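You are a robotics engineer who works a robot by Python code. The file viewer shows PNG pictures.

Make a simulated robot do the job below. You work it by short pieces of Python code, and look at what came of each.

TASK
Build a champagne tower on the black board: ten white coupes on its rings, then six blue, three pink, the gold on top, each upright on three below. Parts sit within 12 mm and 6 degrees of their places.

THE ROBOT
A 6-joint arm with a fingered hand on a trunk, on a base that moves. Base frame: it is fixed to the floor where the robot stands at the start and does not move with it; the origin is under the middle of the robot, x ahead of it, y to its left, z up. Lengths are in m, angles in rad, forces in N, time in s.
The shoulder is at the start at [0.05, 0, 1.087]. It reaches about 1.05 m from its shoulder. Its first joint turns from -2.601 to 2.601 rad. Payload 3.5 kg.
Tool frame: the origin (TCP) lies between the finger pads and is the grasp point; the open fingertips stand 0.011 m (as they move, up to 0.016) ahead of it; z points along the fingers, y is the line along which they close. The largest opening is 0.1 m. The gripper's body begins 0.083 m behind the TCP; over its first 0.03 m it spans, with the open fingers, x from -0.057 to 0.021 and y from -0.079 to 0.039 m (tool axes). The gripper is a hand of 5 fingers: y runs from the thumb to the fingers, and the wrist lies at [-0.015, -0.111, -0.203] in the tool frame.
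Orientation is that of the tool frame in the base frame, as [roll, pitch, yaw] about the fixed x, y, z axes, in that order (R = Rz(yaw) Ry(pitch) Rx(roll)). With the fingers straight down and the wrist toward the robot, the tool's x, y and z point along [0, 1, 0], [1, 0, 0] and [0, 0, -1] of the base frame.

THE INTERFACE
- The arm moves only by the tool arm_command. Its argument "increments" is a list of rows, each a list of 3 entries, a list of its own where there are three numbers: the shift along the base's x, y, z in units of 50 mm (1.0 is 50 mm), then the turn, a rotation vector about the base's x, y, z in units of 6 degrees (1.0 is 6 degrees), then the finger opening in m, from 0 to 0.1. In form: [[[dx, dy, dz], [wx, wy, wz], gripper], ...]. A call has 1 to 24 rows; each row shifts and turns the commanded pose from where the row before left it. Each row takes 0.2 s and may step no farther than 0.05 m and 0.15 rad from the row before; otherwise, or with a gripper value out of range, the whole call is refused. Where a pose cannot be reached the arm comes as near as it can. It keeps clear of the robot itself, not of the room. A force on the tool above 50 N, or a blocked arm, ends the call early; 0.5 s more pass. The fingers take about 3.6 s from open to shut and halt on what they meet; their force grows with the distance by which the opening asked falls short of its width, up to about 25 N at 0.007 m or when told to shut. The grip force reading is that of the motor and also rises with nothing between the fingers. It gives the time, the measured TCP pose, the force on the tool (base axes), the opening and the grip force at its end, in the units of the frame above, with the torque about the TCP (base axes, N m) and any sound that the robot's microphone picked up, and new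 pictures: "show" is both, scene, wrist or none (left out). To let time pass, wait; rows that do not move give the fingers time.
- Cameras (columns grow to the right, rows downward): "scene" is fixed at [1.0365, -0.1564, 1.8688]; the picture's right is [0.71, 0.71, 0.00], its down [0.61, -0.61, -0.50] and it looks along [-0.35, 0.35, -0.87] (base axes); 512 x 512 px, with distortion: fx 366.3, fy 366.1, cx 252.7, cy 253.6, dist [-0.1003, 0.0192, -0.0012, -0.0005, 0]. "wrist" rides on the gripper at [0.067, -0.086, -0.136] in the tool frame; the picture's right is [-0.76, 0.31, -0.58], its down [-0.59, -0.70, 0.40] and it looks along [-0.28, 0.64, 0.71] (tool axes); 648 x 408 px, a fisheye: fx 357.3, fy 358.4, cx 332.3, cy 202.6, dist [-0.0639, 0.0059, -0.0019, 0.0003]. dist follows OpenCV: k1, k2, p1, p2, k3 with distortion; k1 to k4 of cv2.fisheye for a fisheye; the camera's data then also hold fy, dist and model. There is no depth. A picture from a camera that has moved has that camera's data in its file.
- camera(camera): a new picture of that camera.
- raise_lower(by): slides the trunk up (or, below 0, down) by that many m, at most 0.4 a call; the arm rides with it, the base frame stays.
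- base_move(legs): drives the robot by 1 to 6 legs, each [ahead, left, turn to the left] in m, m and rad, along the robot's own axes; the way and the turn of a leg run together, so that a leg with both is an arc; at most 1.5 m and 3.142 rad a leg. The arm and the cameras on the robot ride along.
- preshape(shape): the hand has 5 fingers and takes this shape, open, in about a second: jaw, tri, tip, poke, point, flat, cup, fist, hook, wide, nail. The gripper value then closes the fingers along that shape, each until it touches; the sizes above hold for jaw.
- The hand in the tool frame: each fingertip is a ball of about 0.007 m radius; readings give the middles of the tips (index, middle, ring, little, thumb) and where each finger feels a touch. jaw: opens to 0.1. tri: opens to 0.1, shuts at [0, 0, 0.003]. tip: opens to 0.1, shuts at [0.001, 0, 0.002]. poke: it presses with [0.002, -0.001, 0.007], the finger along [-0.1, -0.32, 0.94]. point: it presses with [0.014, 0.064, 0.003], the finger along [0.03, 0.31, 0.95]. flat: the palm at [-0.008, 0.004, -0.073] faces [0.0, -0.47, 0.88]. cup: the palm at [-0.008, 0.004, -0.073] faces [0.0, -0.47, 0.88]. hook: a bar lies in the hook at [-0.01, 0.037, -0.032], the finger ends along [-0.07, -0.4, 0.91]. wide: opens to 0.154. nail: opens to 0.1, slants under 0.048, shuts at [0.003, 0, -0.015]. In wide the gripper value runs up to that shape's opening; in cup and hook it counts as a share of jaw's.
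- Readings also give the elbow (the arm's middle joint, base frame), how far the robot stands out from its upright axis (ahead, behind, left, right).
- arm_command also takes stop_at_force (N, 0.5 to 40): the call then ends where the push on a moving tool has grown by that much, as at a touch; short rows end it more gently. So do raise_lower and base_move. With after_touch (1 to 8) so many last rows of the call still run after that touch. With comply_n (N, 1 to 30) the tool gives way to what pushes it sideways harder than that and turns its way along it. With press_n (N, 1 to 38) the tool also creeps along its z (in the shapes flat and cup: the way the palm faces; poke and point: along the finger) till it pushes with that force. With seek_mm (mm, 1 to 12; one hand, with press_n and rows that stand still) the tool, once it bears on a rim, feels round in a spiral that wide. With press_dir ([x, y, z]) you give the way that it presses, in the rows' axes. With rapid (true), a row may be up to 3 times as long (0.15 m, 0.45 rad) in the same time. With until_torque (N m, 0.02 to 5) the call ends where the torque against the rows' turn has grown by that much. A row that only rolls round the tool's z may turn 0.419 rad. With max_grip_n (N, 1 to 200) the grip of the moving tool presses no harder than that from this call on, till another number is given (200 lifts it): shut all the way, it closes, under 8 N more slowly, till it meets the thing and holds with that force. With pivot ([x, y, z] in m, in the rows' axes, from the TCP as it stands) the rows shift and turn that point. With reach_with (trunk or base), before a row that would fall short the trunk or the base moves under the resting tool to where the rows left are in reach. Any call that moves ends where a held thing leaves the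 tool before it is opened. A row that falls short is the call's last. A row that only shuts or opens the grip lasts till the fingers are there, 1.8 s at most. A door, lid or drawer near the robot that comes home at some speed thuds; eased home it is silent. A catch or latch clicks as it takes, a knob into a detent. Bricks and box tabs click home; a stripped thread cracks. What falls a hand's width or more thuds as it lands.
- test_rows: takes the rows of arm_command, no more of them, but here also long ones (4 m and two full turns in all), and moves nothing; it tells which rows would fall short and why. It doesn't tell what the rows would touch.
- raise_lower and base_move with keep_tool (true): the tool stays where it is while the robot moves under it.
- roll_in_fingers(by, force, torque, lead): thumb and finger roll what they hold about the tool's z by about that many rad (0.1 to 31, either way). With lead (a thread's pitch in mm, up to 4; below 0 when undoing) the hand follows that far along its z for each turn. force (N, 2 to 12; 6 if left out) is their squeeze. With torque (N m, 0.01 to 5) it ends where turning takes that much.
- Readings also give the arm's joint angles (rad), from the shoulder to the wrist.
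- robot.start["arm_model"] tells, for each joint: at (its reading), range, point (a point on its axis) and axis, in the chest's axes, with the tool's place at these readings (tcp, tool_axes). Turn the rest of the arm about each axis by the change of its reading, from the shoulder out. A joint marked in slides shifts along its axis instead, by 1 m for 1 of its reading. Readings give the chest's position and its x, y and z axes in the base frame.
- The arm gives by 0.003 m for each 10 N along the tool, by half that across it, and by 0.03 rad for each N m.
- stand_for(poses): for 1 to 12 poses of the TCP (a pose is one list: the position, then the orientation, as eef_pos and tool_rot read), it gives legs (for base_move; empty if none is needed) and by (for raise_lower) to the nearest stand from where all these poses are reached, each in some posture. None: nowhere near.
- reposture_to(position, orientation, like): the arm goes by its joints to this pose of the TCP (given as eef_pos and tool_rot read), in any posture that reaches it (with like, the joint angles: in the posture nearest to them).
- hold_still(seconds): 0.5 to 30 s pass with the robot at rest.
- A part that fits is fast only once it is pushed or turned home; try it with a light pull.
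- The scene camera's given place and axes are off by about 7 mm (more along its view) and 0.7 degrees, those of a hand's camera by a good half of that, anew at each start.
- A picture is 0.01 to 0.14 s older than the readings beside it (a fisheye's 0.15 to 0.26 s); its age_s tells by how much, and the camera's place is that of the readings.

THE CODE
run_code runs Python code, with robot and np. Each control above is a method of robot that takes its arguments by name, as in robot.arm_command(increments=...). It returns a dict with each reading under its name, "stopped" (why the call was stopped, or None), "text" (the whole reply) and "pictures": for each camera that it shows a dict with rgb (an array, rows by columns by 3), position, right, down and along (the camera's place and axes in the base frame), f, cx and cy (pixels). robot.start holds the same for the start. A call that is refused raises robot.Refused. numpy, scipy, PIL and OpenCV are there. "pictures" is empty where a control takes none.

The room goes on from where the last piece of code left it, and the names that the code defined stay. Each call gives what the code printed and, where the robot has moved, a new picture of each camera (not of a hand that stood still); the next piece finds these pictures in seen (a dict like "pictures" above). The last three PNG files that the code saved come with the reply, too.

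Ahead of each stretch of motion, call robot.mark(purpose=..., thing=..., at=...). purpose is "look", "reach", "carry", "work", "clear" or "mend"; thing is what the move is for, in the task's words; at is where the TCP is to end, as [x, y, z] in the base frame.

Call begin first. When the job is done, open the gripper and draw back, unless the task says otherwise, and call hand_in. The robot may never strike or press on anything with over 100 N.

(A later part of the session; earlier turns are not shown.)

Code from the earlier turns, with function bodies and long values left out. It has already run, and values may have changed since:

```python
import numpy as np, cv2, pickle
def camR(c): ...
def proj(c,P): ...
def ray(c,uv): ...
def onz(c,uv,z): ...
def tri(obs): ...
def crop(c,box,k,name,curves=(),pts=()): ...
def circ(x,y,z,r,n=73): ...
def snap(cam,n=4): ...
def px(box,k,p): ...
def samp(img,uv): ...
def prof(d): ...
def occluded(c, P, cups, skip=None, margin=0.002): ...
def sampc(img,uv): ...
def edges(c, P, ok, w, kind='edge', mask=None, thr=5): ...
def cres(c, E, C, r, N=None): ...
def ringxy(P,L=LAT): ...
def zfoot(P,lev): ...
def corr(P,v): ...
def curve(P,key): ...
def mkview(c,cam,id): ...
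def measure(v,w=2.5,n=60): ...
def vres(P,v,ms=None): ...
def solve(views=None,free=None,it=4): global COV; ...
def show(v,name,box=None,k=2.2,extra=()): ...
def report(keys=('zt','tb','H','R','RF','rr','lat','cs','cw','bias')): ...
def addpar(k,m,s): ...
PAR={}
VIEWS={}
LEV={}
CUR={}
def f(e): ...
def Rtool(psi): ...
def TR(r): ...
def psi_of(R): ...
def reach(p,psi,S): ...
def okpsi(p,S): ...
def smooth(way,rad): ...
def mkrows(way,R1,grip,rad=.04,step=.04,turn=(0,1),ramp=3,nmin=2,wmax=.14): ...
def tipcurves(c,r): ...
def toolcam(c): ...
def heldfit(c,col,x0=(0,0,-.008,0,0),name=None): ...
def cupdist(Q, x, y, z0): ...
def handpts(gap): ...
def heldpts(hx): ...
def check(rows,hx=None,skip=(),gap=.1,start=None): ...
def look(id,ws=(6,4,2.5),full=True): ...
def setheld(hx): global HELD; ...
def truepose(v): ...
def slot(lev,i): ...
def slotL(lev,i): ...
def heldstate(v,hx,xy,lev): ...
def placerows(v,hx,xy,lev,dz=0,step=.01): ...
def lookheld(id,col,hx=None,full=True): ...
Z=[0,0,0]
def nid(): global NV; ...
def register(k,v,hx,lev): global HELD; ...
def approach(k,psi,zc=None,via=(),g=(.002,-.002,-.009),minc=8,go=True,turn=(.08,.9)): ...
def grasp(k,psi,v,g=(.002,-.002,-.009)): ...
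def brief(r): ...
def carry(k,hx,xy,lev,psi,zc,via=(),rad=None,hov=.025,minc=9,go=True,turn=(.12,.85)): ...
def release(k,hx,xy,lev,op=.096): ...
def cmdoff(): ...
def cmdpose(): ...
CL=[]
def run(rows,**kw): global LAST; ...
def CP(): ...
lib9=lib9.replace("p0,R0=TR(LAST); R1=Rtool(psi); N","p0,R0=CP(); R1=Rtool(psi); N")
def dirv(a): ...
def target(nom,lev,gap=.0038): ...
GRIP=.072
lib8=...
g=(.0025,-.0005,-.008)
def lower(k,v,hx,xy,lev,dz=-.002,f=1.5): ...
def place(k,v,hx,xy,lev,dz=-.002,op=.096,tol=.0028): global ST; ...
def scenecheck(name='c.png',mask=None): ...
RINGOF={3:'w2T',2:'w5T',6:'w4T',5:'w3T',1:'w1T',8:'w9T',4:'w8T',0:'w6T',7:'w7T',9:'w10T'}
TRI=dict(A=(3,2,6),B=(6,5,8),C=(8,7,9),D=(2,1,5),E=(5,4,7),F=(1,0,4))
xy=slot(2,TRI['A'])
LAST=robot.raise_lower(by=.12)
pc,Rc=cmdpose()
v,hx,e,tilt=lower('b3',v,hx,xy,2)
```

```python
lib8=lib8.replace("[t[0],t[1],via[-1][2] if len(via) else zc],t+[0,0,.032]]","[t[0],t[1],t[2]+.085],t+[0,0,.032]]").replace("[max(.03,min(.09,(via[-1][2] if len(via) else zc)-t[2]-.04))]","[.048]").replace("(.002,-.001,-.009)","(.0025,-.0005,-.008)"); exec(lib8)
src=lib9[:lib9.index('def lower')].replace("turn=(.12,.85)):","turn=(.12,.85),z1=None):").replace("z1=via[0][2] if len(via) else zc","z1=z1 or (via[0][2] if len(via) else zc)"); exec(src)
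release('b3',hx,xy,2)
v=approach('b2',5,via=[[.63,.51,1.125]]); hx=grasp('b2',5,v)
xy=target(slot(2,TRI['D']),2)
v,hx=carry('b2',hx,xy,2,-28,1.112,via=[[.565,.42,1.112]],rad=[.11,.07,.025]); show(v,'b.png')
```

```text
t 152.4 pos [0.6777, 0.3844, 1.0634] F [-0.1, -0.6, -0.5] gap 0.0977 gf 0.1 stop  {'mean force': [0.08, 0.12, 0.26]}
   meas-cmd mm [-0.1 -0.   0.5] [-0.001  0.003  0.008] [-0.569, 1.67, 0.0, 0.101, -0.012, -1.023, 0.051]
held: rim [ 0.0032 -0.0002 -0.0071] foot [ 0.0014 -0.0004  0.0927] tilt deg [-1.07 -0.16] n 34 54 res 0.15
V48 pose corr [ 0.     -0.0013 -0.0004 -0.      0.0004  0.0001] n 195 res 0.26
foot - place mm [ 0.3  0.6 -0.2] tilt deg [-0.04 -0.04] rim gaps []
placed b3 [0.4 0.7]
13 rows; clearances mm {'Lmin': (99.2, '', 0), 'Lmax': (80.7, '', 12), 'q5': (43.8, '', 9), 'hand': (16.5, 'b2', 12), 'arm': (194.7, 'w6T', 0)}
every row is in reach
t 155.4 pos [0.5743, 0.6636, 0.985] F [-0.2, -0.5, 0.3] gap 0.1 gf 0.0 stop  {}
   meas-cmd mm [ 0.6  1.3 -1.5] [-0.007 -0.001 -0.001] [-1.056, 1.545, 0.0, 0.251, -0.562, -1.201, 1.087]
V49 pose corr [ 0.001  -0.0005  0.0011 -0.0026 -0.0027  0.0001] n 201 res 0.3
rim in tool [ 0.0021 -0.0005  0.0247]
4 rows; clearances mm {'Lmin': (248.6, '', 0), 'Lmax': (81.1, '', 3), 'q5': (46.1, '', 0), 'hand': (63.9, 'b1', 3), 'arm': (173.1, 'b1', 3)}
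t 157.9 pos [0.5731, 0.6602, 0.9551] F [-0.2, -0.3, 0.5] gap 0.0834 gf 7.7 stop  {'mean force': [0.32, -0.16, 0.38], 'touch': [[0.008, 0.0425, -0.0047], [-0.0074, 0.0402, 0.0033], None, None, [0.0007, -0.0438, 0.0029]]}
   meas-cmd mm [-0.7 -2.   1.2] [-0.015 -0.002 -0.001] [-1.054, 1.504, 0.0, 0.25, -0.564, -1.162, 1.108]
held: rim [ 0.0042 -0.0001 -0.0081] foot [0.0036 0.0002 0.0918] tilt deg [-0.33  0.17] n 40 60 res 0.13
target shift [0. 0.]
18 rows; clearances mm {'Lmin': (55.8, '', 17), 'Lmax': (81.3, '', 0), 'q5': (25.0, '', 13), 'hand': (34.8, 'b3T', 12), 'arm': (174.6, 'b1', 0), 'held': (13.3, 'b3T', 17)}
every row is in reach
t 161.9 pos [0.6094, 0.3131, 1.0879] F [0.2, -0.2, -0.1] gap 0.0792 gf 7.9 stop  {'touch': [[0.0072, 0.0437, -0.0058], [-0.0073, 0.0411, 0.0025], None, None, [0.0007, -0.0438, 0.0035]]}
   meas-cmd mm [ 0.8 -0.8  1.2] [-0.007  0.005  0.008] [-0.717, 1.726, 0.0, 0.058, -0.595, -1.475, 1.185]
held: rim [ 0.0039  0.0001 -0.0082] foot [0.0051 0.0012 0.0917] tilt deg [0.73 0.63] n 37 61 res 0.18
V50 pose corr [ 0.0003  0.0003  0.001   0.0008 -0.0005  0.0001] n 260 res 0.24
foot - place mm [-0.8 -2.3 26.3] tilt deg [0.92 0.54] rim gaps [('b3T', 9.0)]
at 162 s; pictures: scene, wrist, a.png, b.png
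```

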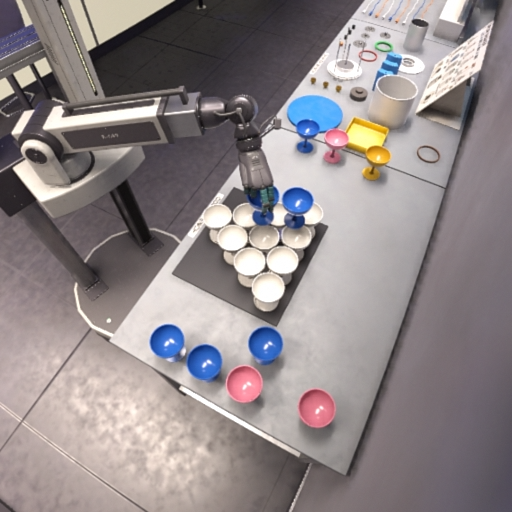

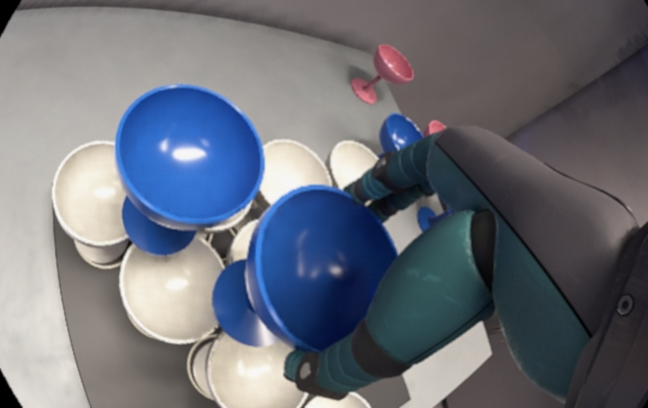

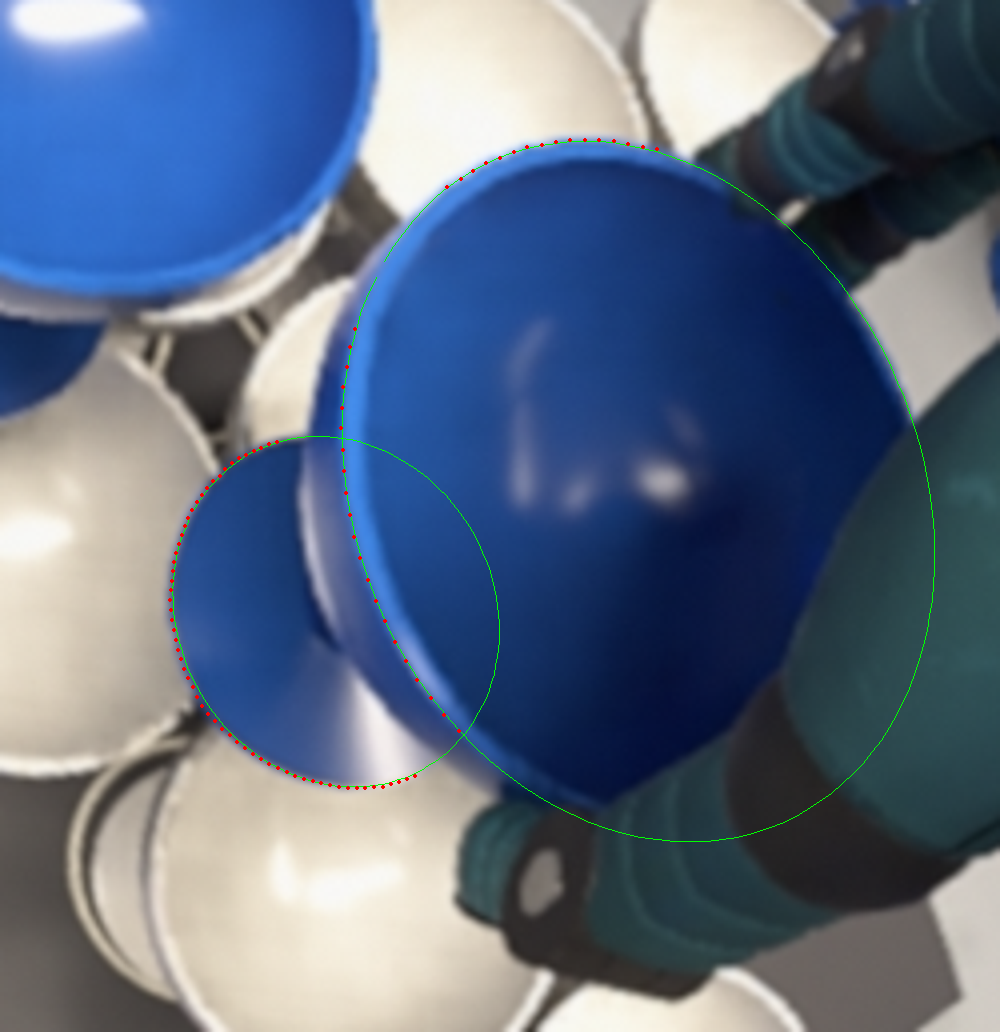

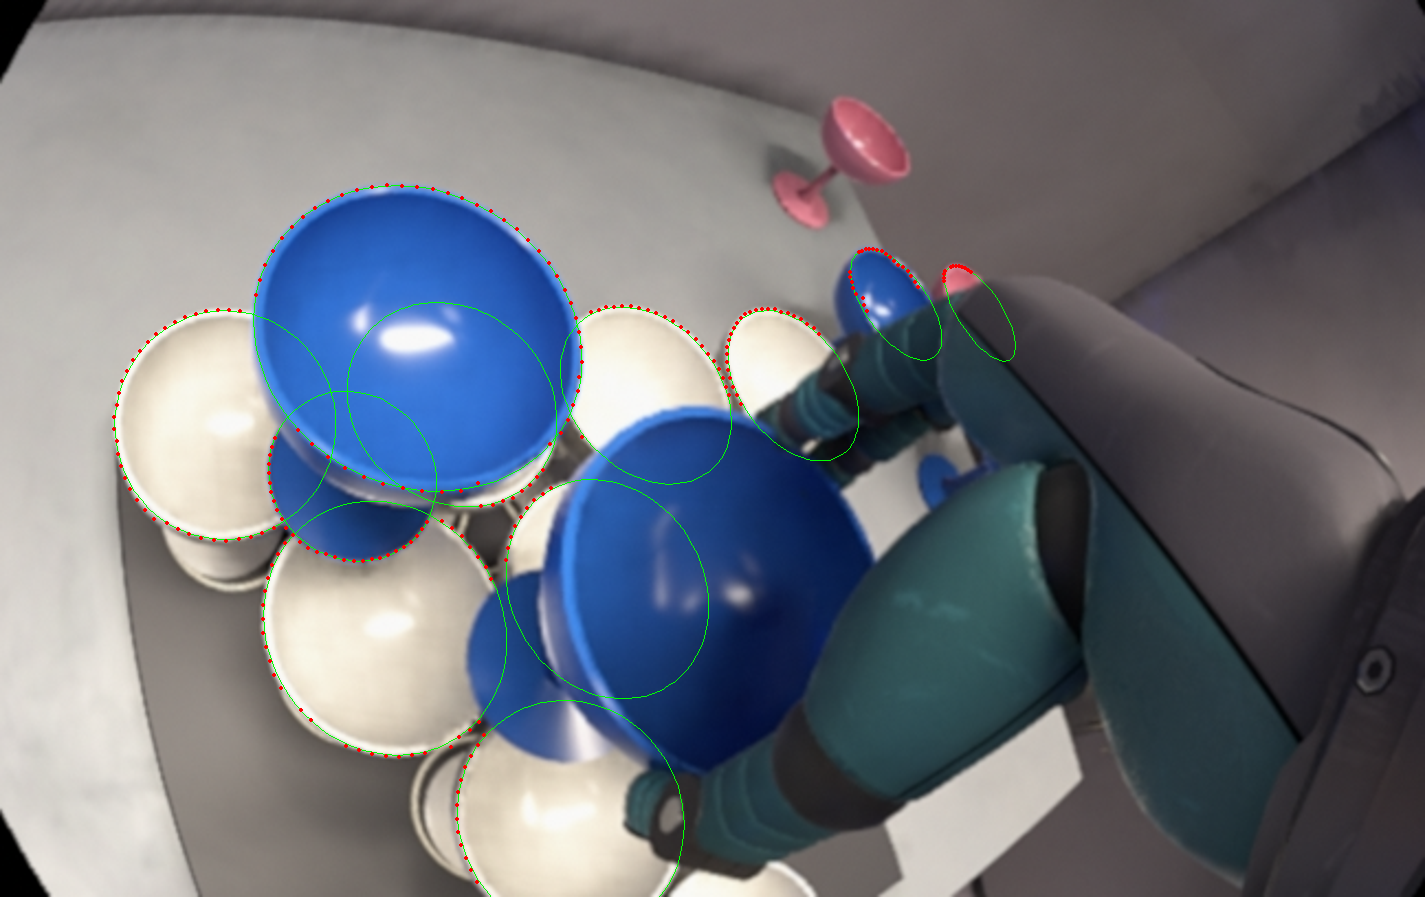

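```python
xy=target(slot(2,TRI['D']),2)
place('b2',v,hx,xy,2)
v=approach('b6',10,via=[[.76,.17,1.12]]); hx=grasp('b6',10,v)
xy=target(slot(2,TRI['B']),2)
v,hx=carry('b6',hx,xy,2,47,1.115,rad=[.08,.028]); show(v,'b.png')
```

```text
target shift [0. 0.]
foot - place mm [-0.8 -2.3 26.3] tilt deg [0.92 0.54] rim gaps [('b3T', 9.0)]
foot - place mm [-0.8 -2.3 26.3] tilt deg [0.92 0.54] rim gaps [('b3T', 9.0)]
8 rows; clearances mm {'Lmin': (56.2, '', 0), 'Lmax': (270.1, '', 2), 'q5': (30.3, '', 0), 'hand': (35.9, 'b3T', 7), 'arm': (204.8, 'b3T', 7), 'held': (5.2, 'b3T', 7)}
t 164.1 pos [0.611, 0.3172, 1.062] F [0.2, -0.7, 0.9] gap 0.0792 gf 7.8 stop stopped in row 8: the force on the tool changed by as much a {'touch': [[0.007, 0.0429, -0.0067], [-0.0069, 0.041, 0.0028], None, None, [0.0012, -0.0438, 0.0043]]}
   meas-cmd mm [-0.   0.3 -0.5] [-0.004  0.005  0.008] [-0.719, 1.681, 0.0, 0.059, -0.593, -1.454, 1.204]
held: rim [ 0.0038  0.0004 -0.008 ] foot [0.0046 0.0014 0.0918] tilt deg [0.45 0.56] n 36 61 res 0.19
V51 pose corr [ 0.0001  0.0004 -0.0011  0.0009  0.0025  0.0004] n 247 res 0.24
foot - place mm [-1.4 -0.1 -0.2] tilt deg [-0.08 -0.04] rim gaps [('b3T', 5.9)]
t 165.6 pos [0.6107, 0.3175, 1.062] F [-0.2, -0.3, -0.6] gap 0.0994 gf 0.0 stop  {'mean force': [0.14, 0.12, 0.31]}
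   meas-cmd mm [-0.3  0.6 -0.5] [-0.007 -0.004  0.001] [-0.721, 1.681, 0.0, 0.059, -0.593, -1.454, 1.204]
held: rim [ 0.0037 -0.0001 -0.0079] foot [0.0044 0.0008 0.0919] tilt deg [0.39 0.49] n 39 61 res 0.18
V52 pose corr [ 0.0002  0.0004 -0.0012  0.0008  0.0028  0.0002] n 249 res 0.2
foot - place mm [-2.4  0.3 -0.4] tilt deg [-0.2  -0.06] rim gaps [('b3T', 6.1)]
placed b2 [-2.4  0.6]
15 rows; clearances mm {'Lmin': (60.0, '', 0), 'Lmax': (150.7, '', 14), 'q5': (28.8, '', 2), 'hand': (16.5, 'b6', 14), 'arm': (171.5, 'b4', 14)}
every row is in reach
t 169.1 pos [0.8714, 0.0573, 0.9873] F [-0.7, 0.0, -0.1] gap 0.0978 gf 0.1 stop  {}
   meas-cmd mm [-0.1 -0.2  0.8] [ 0.003  0.003 -0.001] [-0.033, 1.545, 0.0, 0.182, 0.105, -0.911, -0.175]
V53 pose corr [-0.0003  0.0002 -0.0005  0.0012  0.0003  0.0007] n 126 res 0.21
rim in tool [0.003  0.0006 0.0248]
4 rows; clearances mm {'Lmin': (180.1, '', 0), 'Lmax': (149.3, '', 3), 'q5': (63.0, '', 0), 'hand': (31.6, 'p2', 3), 'arm': (149.7, 'b4', 3)}
t 171.6 pos [0.875, 0.0574, 0.9577] F [1.3, -0.3, 2.5] gap 0.0792 gf 7.7 stop  {'mean force': [-0.03, 0.14, 0.66], 'touch': [[0.0079, 0.0396, -0.0031], [-0.0079, 0.0405, 0.0042], None, None, [0.0002, -0.0444, 0.0036]]}
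   meas-cmd mm [ 2.9 -0.5  3.7] [ 0.008 -0.004 -0.004] [-0.035, 1.497, 0.0, 0.183, 0.113, -0.853, -0.182]
held: rim [ 0.0007 -0.0018 -0.0063] foot [ 0.0004 -0.0024  0.0935] tilt deg [-0.14 -0.35] n 36 56 res 0.08
target shift [0. 0.]
16 rows; clearances mm {'Lmin': (100.3, '', 15), 'Lmax': (147.3, '', 4), 'q5': (46.3, '', 11), 'hand': (29.0, 'b3T', 15), 'arm': (150.4, 'b4', 0), 'held': (12.5, 'b3T', 15)}
every row is in reach
t 175.2 pos [0.709, 0.2972, 1.0889] F [0.5, -0.7, -0.3] gap 0.082 gf 7.7 stop  {'touch': [[0.008, 0.04, -0.0023], [-0.0076, 0.0399, 0.0038], None, None, [-0.0001, -0.0448, 0.003]]}
   meas-cmd mm [ 1.4 -0.4 -0.1] [-0.009  0.001  0.002] [-0.365, 1.717, 0.0, 0.103, 0.293, -1.145, -0.504]
held: rim [ 0.0012 -0.0012 -0.0063] foot [-0.0007 -0.0021  0.0936] tilt deg [-1.05 -0.52] n 39 54 res 0.14
V54 pose corr [ 0.0005 -0.0013  0.0008  0.0019 -0.0018 -0.0009] n 266 res 0.23
foot - place mm [ 5.7 -5.1 26.1] tilt deg [ 0.45 -1.43] rim gaps [('b3T', 8.9), ('b2T', 12.1)]
at 175 s; pictures: scene, wrist, a.png, b.png
```

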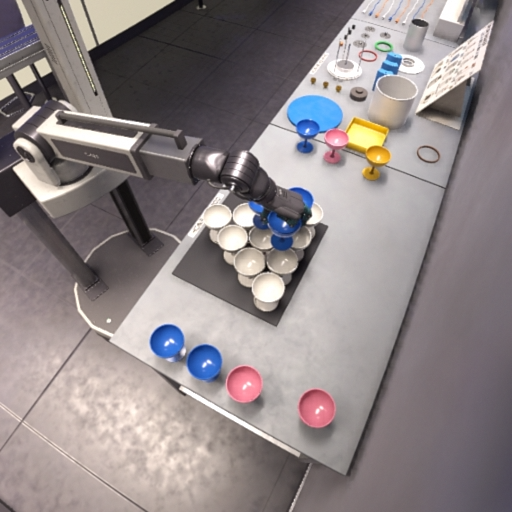

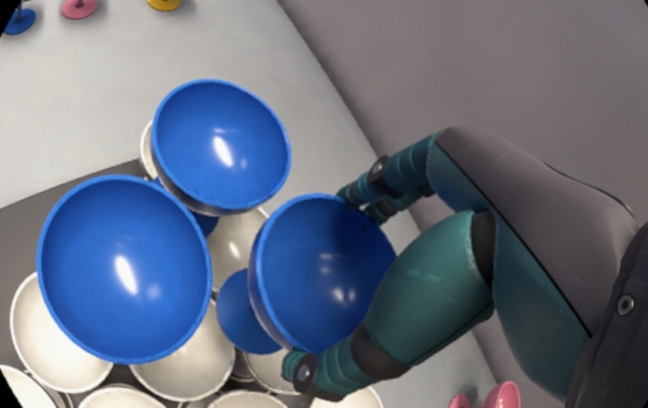

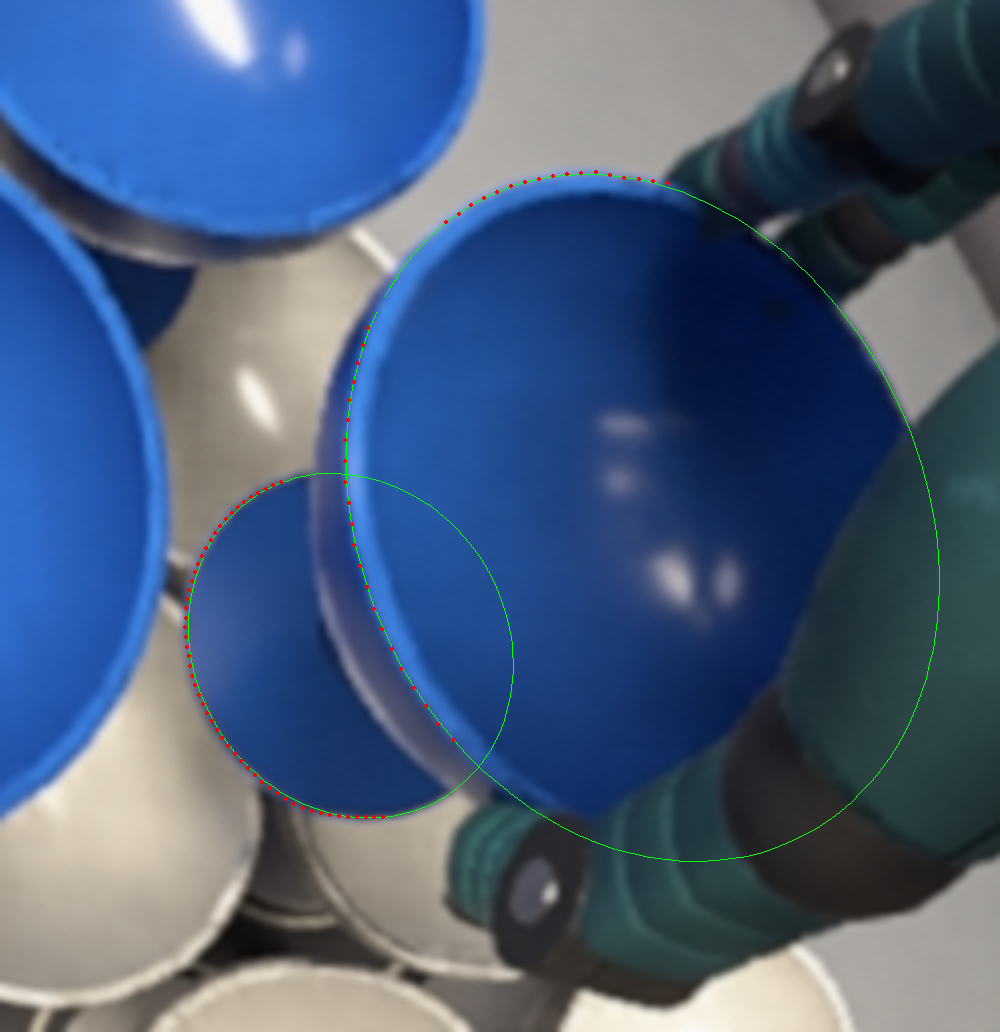

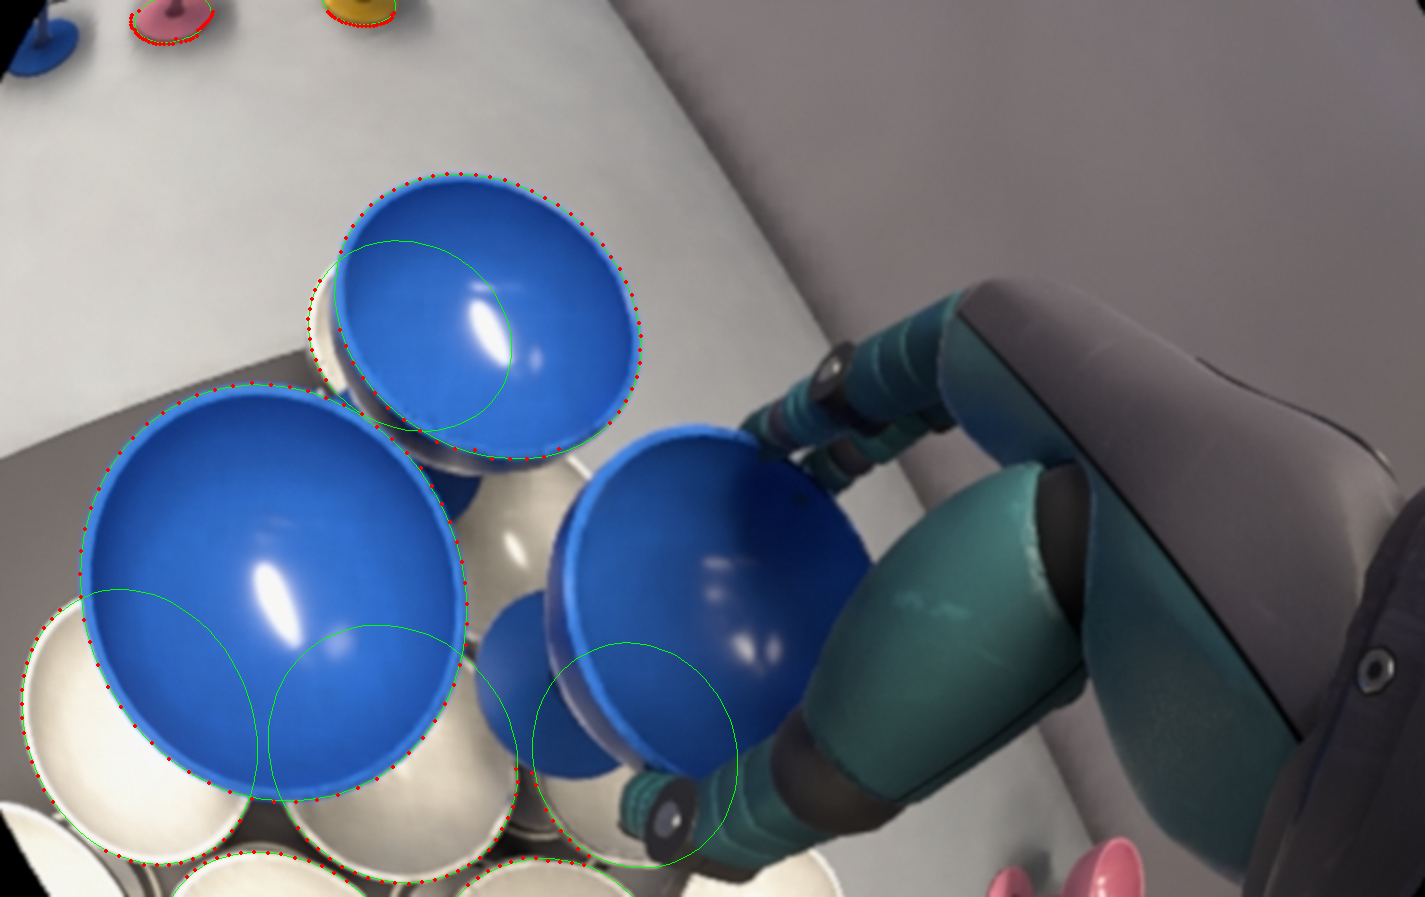

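```python
xy=target(slot(2,TRI['B'])+[-.0005,0],2)
place('b6',v,hx,xy,2)
v=approach('b5',-25,via=[[.74,.14,1.125]]); hx=grasp('b5',-25,v)
xy=target(slot(2,TRI['E']),2)
v,hx=carry('b5',hx,xy,2,-22,1.115,rad=[.08,.028]); show(v,'b.png')
```

```text
target shift [0. 0.]
foot - place mm [ 6.2 -5.1 26.1] tilt deg [ 0.45 -1.43] rim gaps [('b3T', 8.9), ('b2T', 12.1)]
foot - place mm [ 6.2 -5.1 26.1] tilt deg [ 0.45 -1.43] rim gaps [('b3T', 8.9), ('b2T', 12.1)]
8 rows; clearances mm {'Lmin': (94.6, '', 7), 'Lmax': (229.3, '', 0), 'q5': (49.3, '', 0), 'hand': (18.7, 'b3T', 3), 'arm': (150.5, 'b2T', 7), 'held': (4.0, 'b3T', 7)}
t 177.4 pos [0.7024, 0.2999, 1.0651] F [0.5, -0.3, 0.4] gap 0.082 gf 7.9 stop stopped in row 8: the force on the tool changed by as much a {'touch': [[0.0086, 0.0399, -0.0019], [-0.0081, 0.0393, 0.0041], None, None, [0.0003, -0.0464, 0.003]]}
   meas-cmd mm [-0.3  0.1 -0.1] [-0.008 -0.007  0.006] [-0.363, 1.674, 0.0, 0.096, 0.321, -1.1, -0.52]
held: rim [ 0.0009 -0.0025 -0.006 ] foot [-0.0005 -0.0033  0.0939] tilt deg [-0.83 -0.42] n 40 17 res 0.08
V55 pose corr [ 0.0007  0.0008 -0.0005  0.0022 -0.0003 -0.0018] n 204 res 0.18
foot - place mm [-0.5  0.3  0.1] tilt deg [0.11 0.05] rim gaps [('b3T', 4.4), ('b2T', 5.4)]
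t 178.9 pos [0.7025, 0.2998, 1.0647] F [-0.7, 0.3, 0.4] gap 0.0982 gf 0.1 stop  {'mean force': [0.07, 0.1, 0.19]}
   meas-cmd mm [-0.2  0.  -0.6] [-0.002 -0.     0.001] [-0.363, 1.674, 0.0, 0.096, 0.321, -1.1, -0.52]
held: rim [ 0.0014 -0.0025 -0.0062] foot [ 0.     -0.003   0.0937] tilt deg [-0.78 -0.26] n 40 17 res 0.08
V56 pose corr [ 0.0006  0.0001 -0.0004  0.0022 -0.0003 -0.0019] n 207 res 0.21
foot - place mm [-0.8 -0.   0. ] tilt deg [0.16 0.18] rim gaps [('b3T', 4.8), ('b2T', 5.2)]
placed b6 [-1.  -0.3]
16 rows; clearances mm {'Lmin': (70.1, '', 8), 'Lmax': (226.1, '', 15), 'q5': (47.3, '', 2), 'hand': (16.5, 'b5', 15), 'arm': (154.6, 'b2T', 0)}
every row is in reach
t 182.8 pos [0.7953, -0.0831, 0.9871] F [1.1, 0.6, 0.3] gap 0.1001 gf 0.1 stop  {}
   meas-cmd mm [ 0.2 -1.5  1.2] [ 0.    -0.004 -0.009] [0.086, 1.541, 0.0, 0.105, -0.257, -0.935, 0.443]
V57 pose corr [ 0.0001  0.0004  0.0001 -0.      0.0002  0.0002] n 204 res 0.37
rim in tool [0.0026 0.001  0.0256]
4 rows; clearances mm {'Lmin': (103.5, '', 0), 'Lmax': (223.6, '', 3), 'q5': (61.7, '', 0), 'hand': (21.8, 'p2', 3), 'arm': (149.8, 'b4', 3)}
t 185.6 pos [0.7968, -0.0831, 0.9546] F [-0.7, 0.4, 1.5] gap 0.0829 gf 7.7 stop  {'mean force': [-0.16, -0.06, 0.65], 'touch': [[0.0085, 0.041, -0.0058], [-0.0072, 0.0412, 0.004], None, None, [0.0008, -0.0438, 0.0034]]}
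   meas-cmd mm [ 0.7 -1.2  1.5] [-0.     0.003  0.006] [0.086, 1.487, 0.0, 0.11, -0.265, -0.894, 0.456]
held: rim [ 0.0027 -0.0014 -0.0081] foot [ 0.0027 -0.0009  0.0918] tilt deg [-0.01  0.29] n 34 52 res 0.08
target shift [-0.5 -0.6]
18 rows; clearances mm {'Lmin': (19.1, '', 17), 'Lmax': (222.1, '', 0), 'q5': (36.7, '', 15), 'hand': (24.5, 'p2', 0), 'arm': (152.0, 'b4', 0), 'held': (12.0, 'b6T', 17)}
every row is in reach
t 189.6 pos [0.6399, 0.2251, 1.087] F [-0.3, -0.1, -0.5] gap 0.0763 gf 8.4 stop  {'touch': [[0.0081, 0.0414, -0.0055], [-0.0072, 0.0418, 0.0033], None, None, [0.0006, -0.0434, 0.0023]]}
   meas-cmd mm [2.  0.1 0.4] [-0.006  0.001  0.001] [-0.534, 1.735, 0.0, 0.021, -0.515, -1.339, 0.934]
held: rim [ 0.0029 -0.0002 -0.0079] foot [0.0038 0.0005 0.092 ] tilt deg [0.57 0.4 ] n 38 37 res 0.16
V58 pose corr [-0.0002 -0.0007  0.0032 -0.0003 -0.0018 -0.0012] n 260 res 0.2
foot - place mm [ 1.3 -3.7 27.8] tilt deg [0.75 0.15] rim gaps [('b2T', 9.8), ('b6T', 6.8)]
at 190 s; pictures: scene, wrist, a.png, b.png
```

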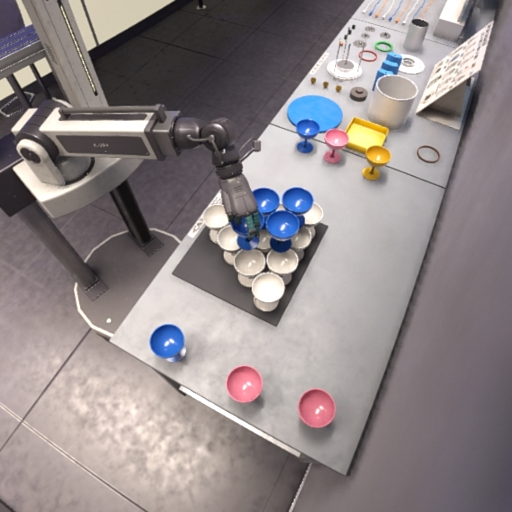

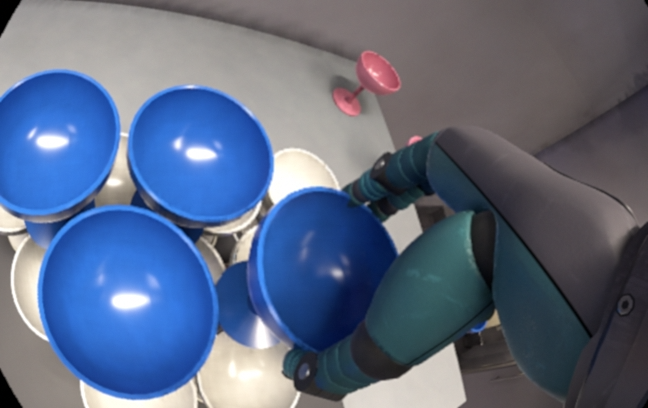

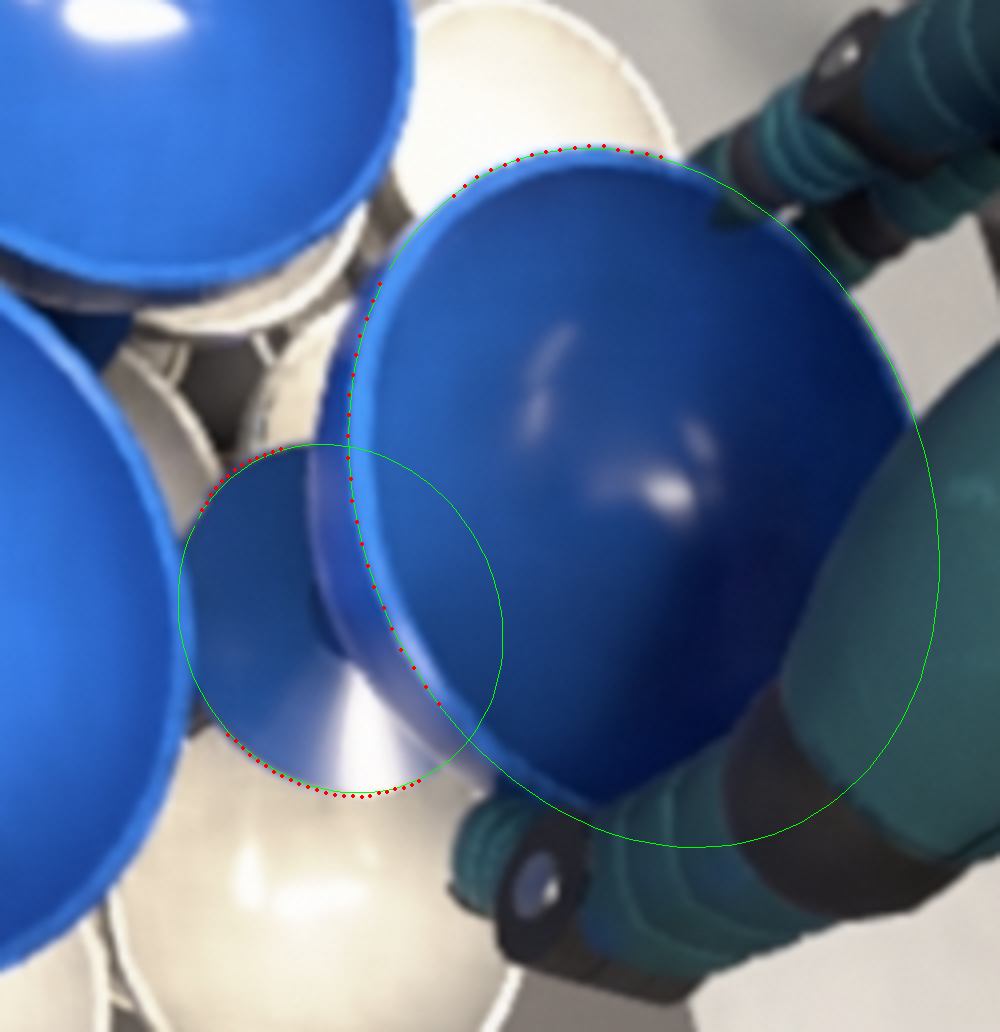

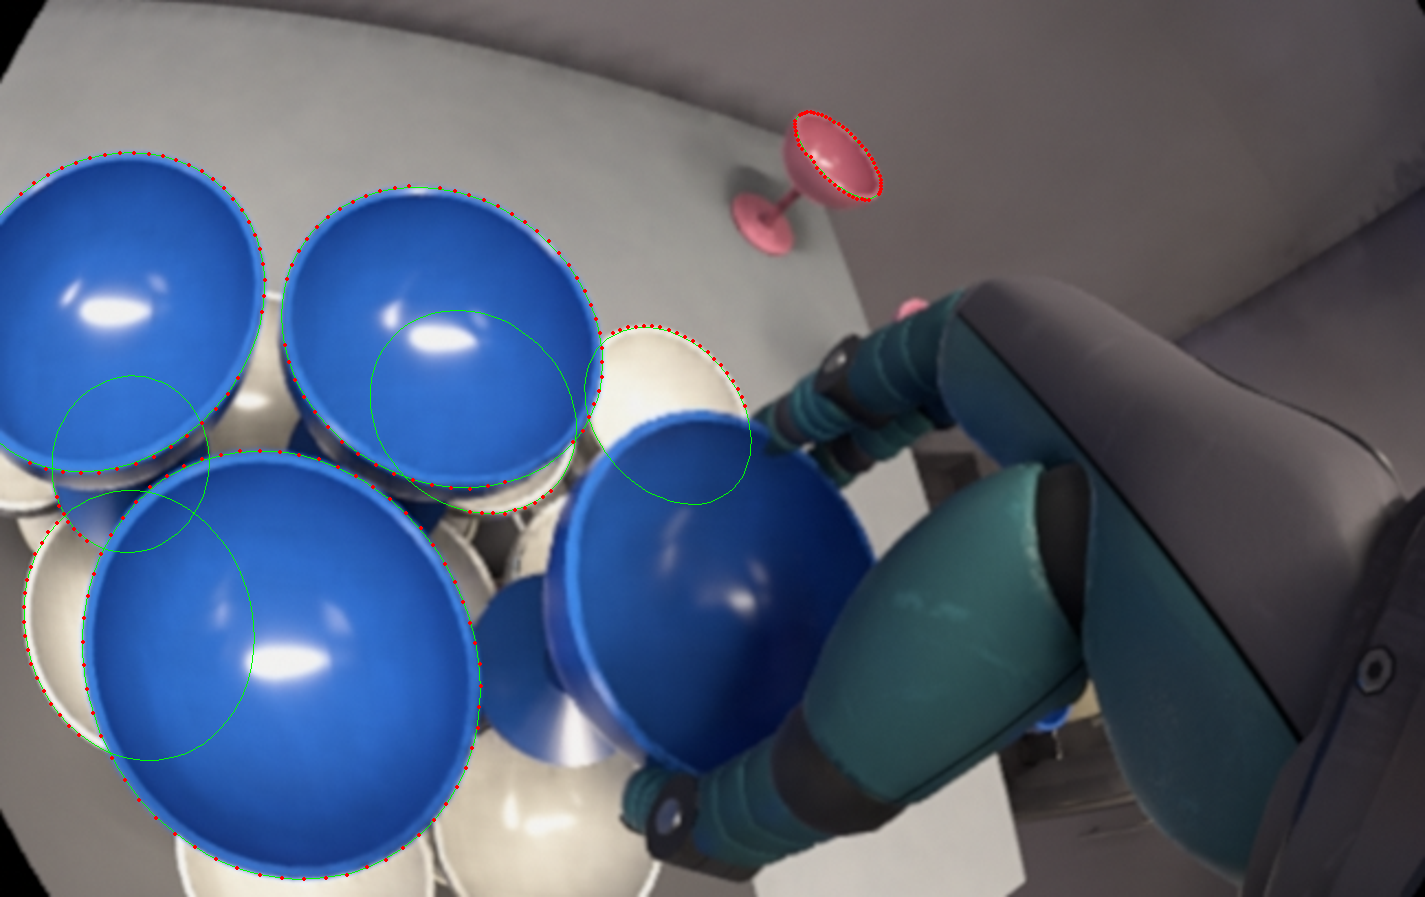

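```python
xy=target(slot(2,TRI['E']),2)
place('b5',v,hx,xy,2)
v=approach('b4',45,via=[[.715,.11,1.125]]); hx=grasp('b4',45,v)
xy=target(slot(2,TRI['C']),2)
v,hx=carry('b4',hx,xy,2,47,1.115,rad=[.09,.028]); show(v,'b.png')
```

```text
target shift [-0.5 -0.5]
foot - place mm [ 1.2 -3.8 27.8] tilt deg [0.75 0.15] rim gaps [('b2T', 9.8), ('b6T', 6.8)]
foot - place mm [ 1.2 -3.8 27.8] tilt deg [0.75 0.15] rim gaps [('b2T', 9.8), ('b6T', 6.8)]
8 rows; clearances mm {'Lmin': (20.3, '', 0), 'Lmax': (308.5, '', 1), 'q5': (38.0, '', 0), 'hand': (22.9, 'b2T', 7), 'arm': (164.8, 'b2T', 7), 'held': (3.8, 'b6T', 7)}
t 191.8 pos [0.6374, 0.229, 1.0625] F [1.3, 0.1, 1.9] gap 0.0827 gf 7.9 stop stopped in row 8: the force on the tool changed by as much a {'touch': [[0.0086, 0.0415, -0.0044], [-0.0069, 0.0409, 0.0037], None, None, [0.0001, -0.044, 0.0023]]}
   meas-cmd mm [-0.6  0.1  0.8] [-0.002 -0.003 -0.003] [-0.538, 1.689, 0.0, 0.021, -0.515, -1.309, 0.956]
held: rim [ 0.003  -0.     -0.0077] foot [0.0038 0.0005 0.0921] tilt deg [0.5  0.31] n 37 12 res 0.13
V59 pose corr [ 0.0003 -0.0006 -0.0017 -0.0001  0.0002 -0.0001] n 241 res 0.2
foot - place mm [-0.4 -0.4 -0.3] tilt deg [-0.11  0.14] rim gaps [('b2T', 6.5), ('b6T', 4.5)]
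t 193.3 pos [0.6374, 0.2291, 1.0622] F [0.0, 0.0, -0.1] gap 0.0968 gf 0.2 stop  {'mean force': [-0.09, -0.03, 0.37]}
   meas-cmd mm [-0.6  0.2  0.5] [-0.004  0.003 -0.001] [-0.538, 1.689, 0.0, 0.021, -0.515, -1.309, 0.956]
held: rim [ 0.0025 -0.0011 -0.0073] foot [ 0.0031 -0.0005  0.0926] tilt deg [0.32 0.34] n 36 12 res 0.16
V60 pose corr [-0.0002 -0.0003 -0.0013 -0.0004 -0.0005  0.    ] n 243 res 0.19
foot - place mm [-2.1 -0.5 -0.7] tilt deg [-0.15 -0.04] rim gaps [('b2T', 5.8), ('b6T', 5.4)]
placed b5 [-2.2 -0.2]
15 rows; clearances mm {'Lmin': (20.7, '', 0), 'Lmax': (255.1, '', 14), 'q5': (36.6, '', 1), 'hand': (16.5, 'b4', 14), 'arm': (169.6, 'b2T', 0)}
every row is in reach
t 197.3 pos [0.6899, -0.1129, 0.9857] F [-0.4, 0.3, 0.9] gap 0.0996 gf 0.0 stop  {}
   meas-cmd mm [-1.2  0.1  0.1] [ 0.003  0.003 -0.009] [0.374, 1.538, 0.0, 0.075, 0.611, -1.299, -1.257]
V61 pose corr [-0.0003 -0.0005 -0.0002 -0.0015 -0.0017 -0.0021] n 98 res 0.22
rim in tool [ 0.0012 -0.      0.0246]
4 rows; clearances mm {'Lmin': (75.8, '', 0), 'Lmax': (251.8, '', 3), 'q5': (40.7, '', 0), 'hand': (115.0, 'p2', 3), 'arm': (293.2, 'b5T', 3)}
t 199.9 pos [0.6913, -0.1117, 0.9539] F [0.1, 0.2, 0.7] gap 0.0825 gf 7.9 stop  {'mean force': [0.19, -0.09, 0.17], 'touch': [[0.0077, 0.0421, -0.0067], [-0.0083, 0.0409, 0.0017], None, None, [-0.0005, -0.0444, 0.0014]]}
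   meas-cmd mm [-0.6  1.6  0.6] [ 0.    -0.003 -0.004] [0.372, 1.478, 0.0, 0.08, 0.618, -1.255, -1.286]
held: rim [ 0.0012  0.0002 -0.0091] foot [0.0009 0.0002 0.0908] tilt deg [-0.17 -0.01] n 34 56 res 0.1
target shift [0. 0.]
17 rows; clearances mm {'Lmin': (74.9, '', 8), 'Lmax': (227.9, '', 14), 'q5': (32.1, '', 5), 'hand': (28.7, 'b6T', 16), 'arm': (156.1, 'b5T', 16), 'held': (12.5, 'b6T', 16)}
every row is in reach
t 204.3 pos [0.7322, 0.2069, 1.0848] F [0.5, -0.1, -0.9] gap 0.0828 gf 7.9 stop  {'touch': [[0.007, 0.0419, -0.006], [-0.0077, 0.0412, 0.0019], None, None, [-0.0007, -0.0441, 0.0022]]}
   meas-cmd mm [ 0.1 -0.4 -0.5] [-0.002  0.003 -0.004] [-0.201, 1.71, 0.0, 0.101, 0.386, -1.192, -0.672]
held: rim [ 0.0015 -0.0006 -0.009 ] foot [-0.0029 -0.0008  0.0908] tilt deg [-2.51 -0.11] n 40 41 res 0.11
V62 pose corr [-0.0003  0.0008 -0.0008  0.0003  0.0002 -0.0005] n 281 res 0.17
foot - place mm [ 5.2 -6.1 23.1] tilt deg [ 1.69 -2.04] rim gaps [('b6T', 7.8), ('b5T', 9.4)]
at 204 s; pictures: scene, wrist, a.png, b.png
```

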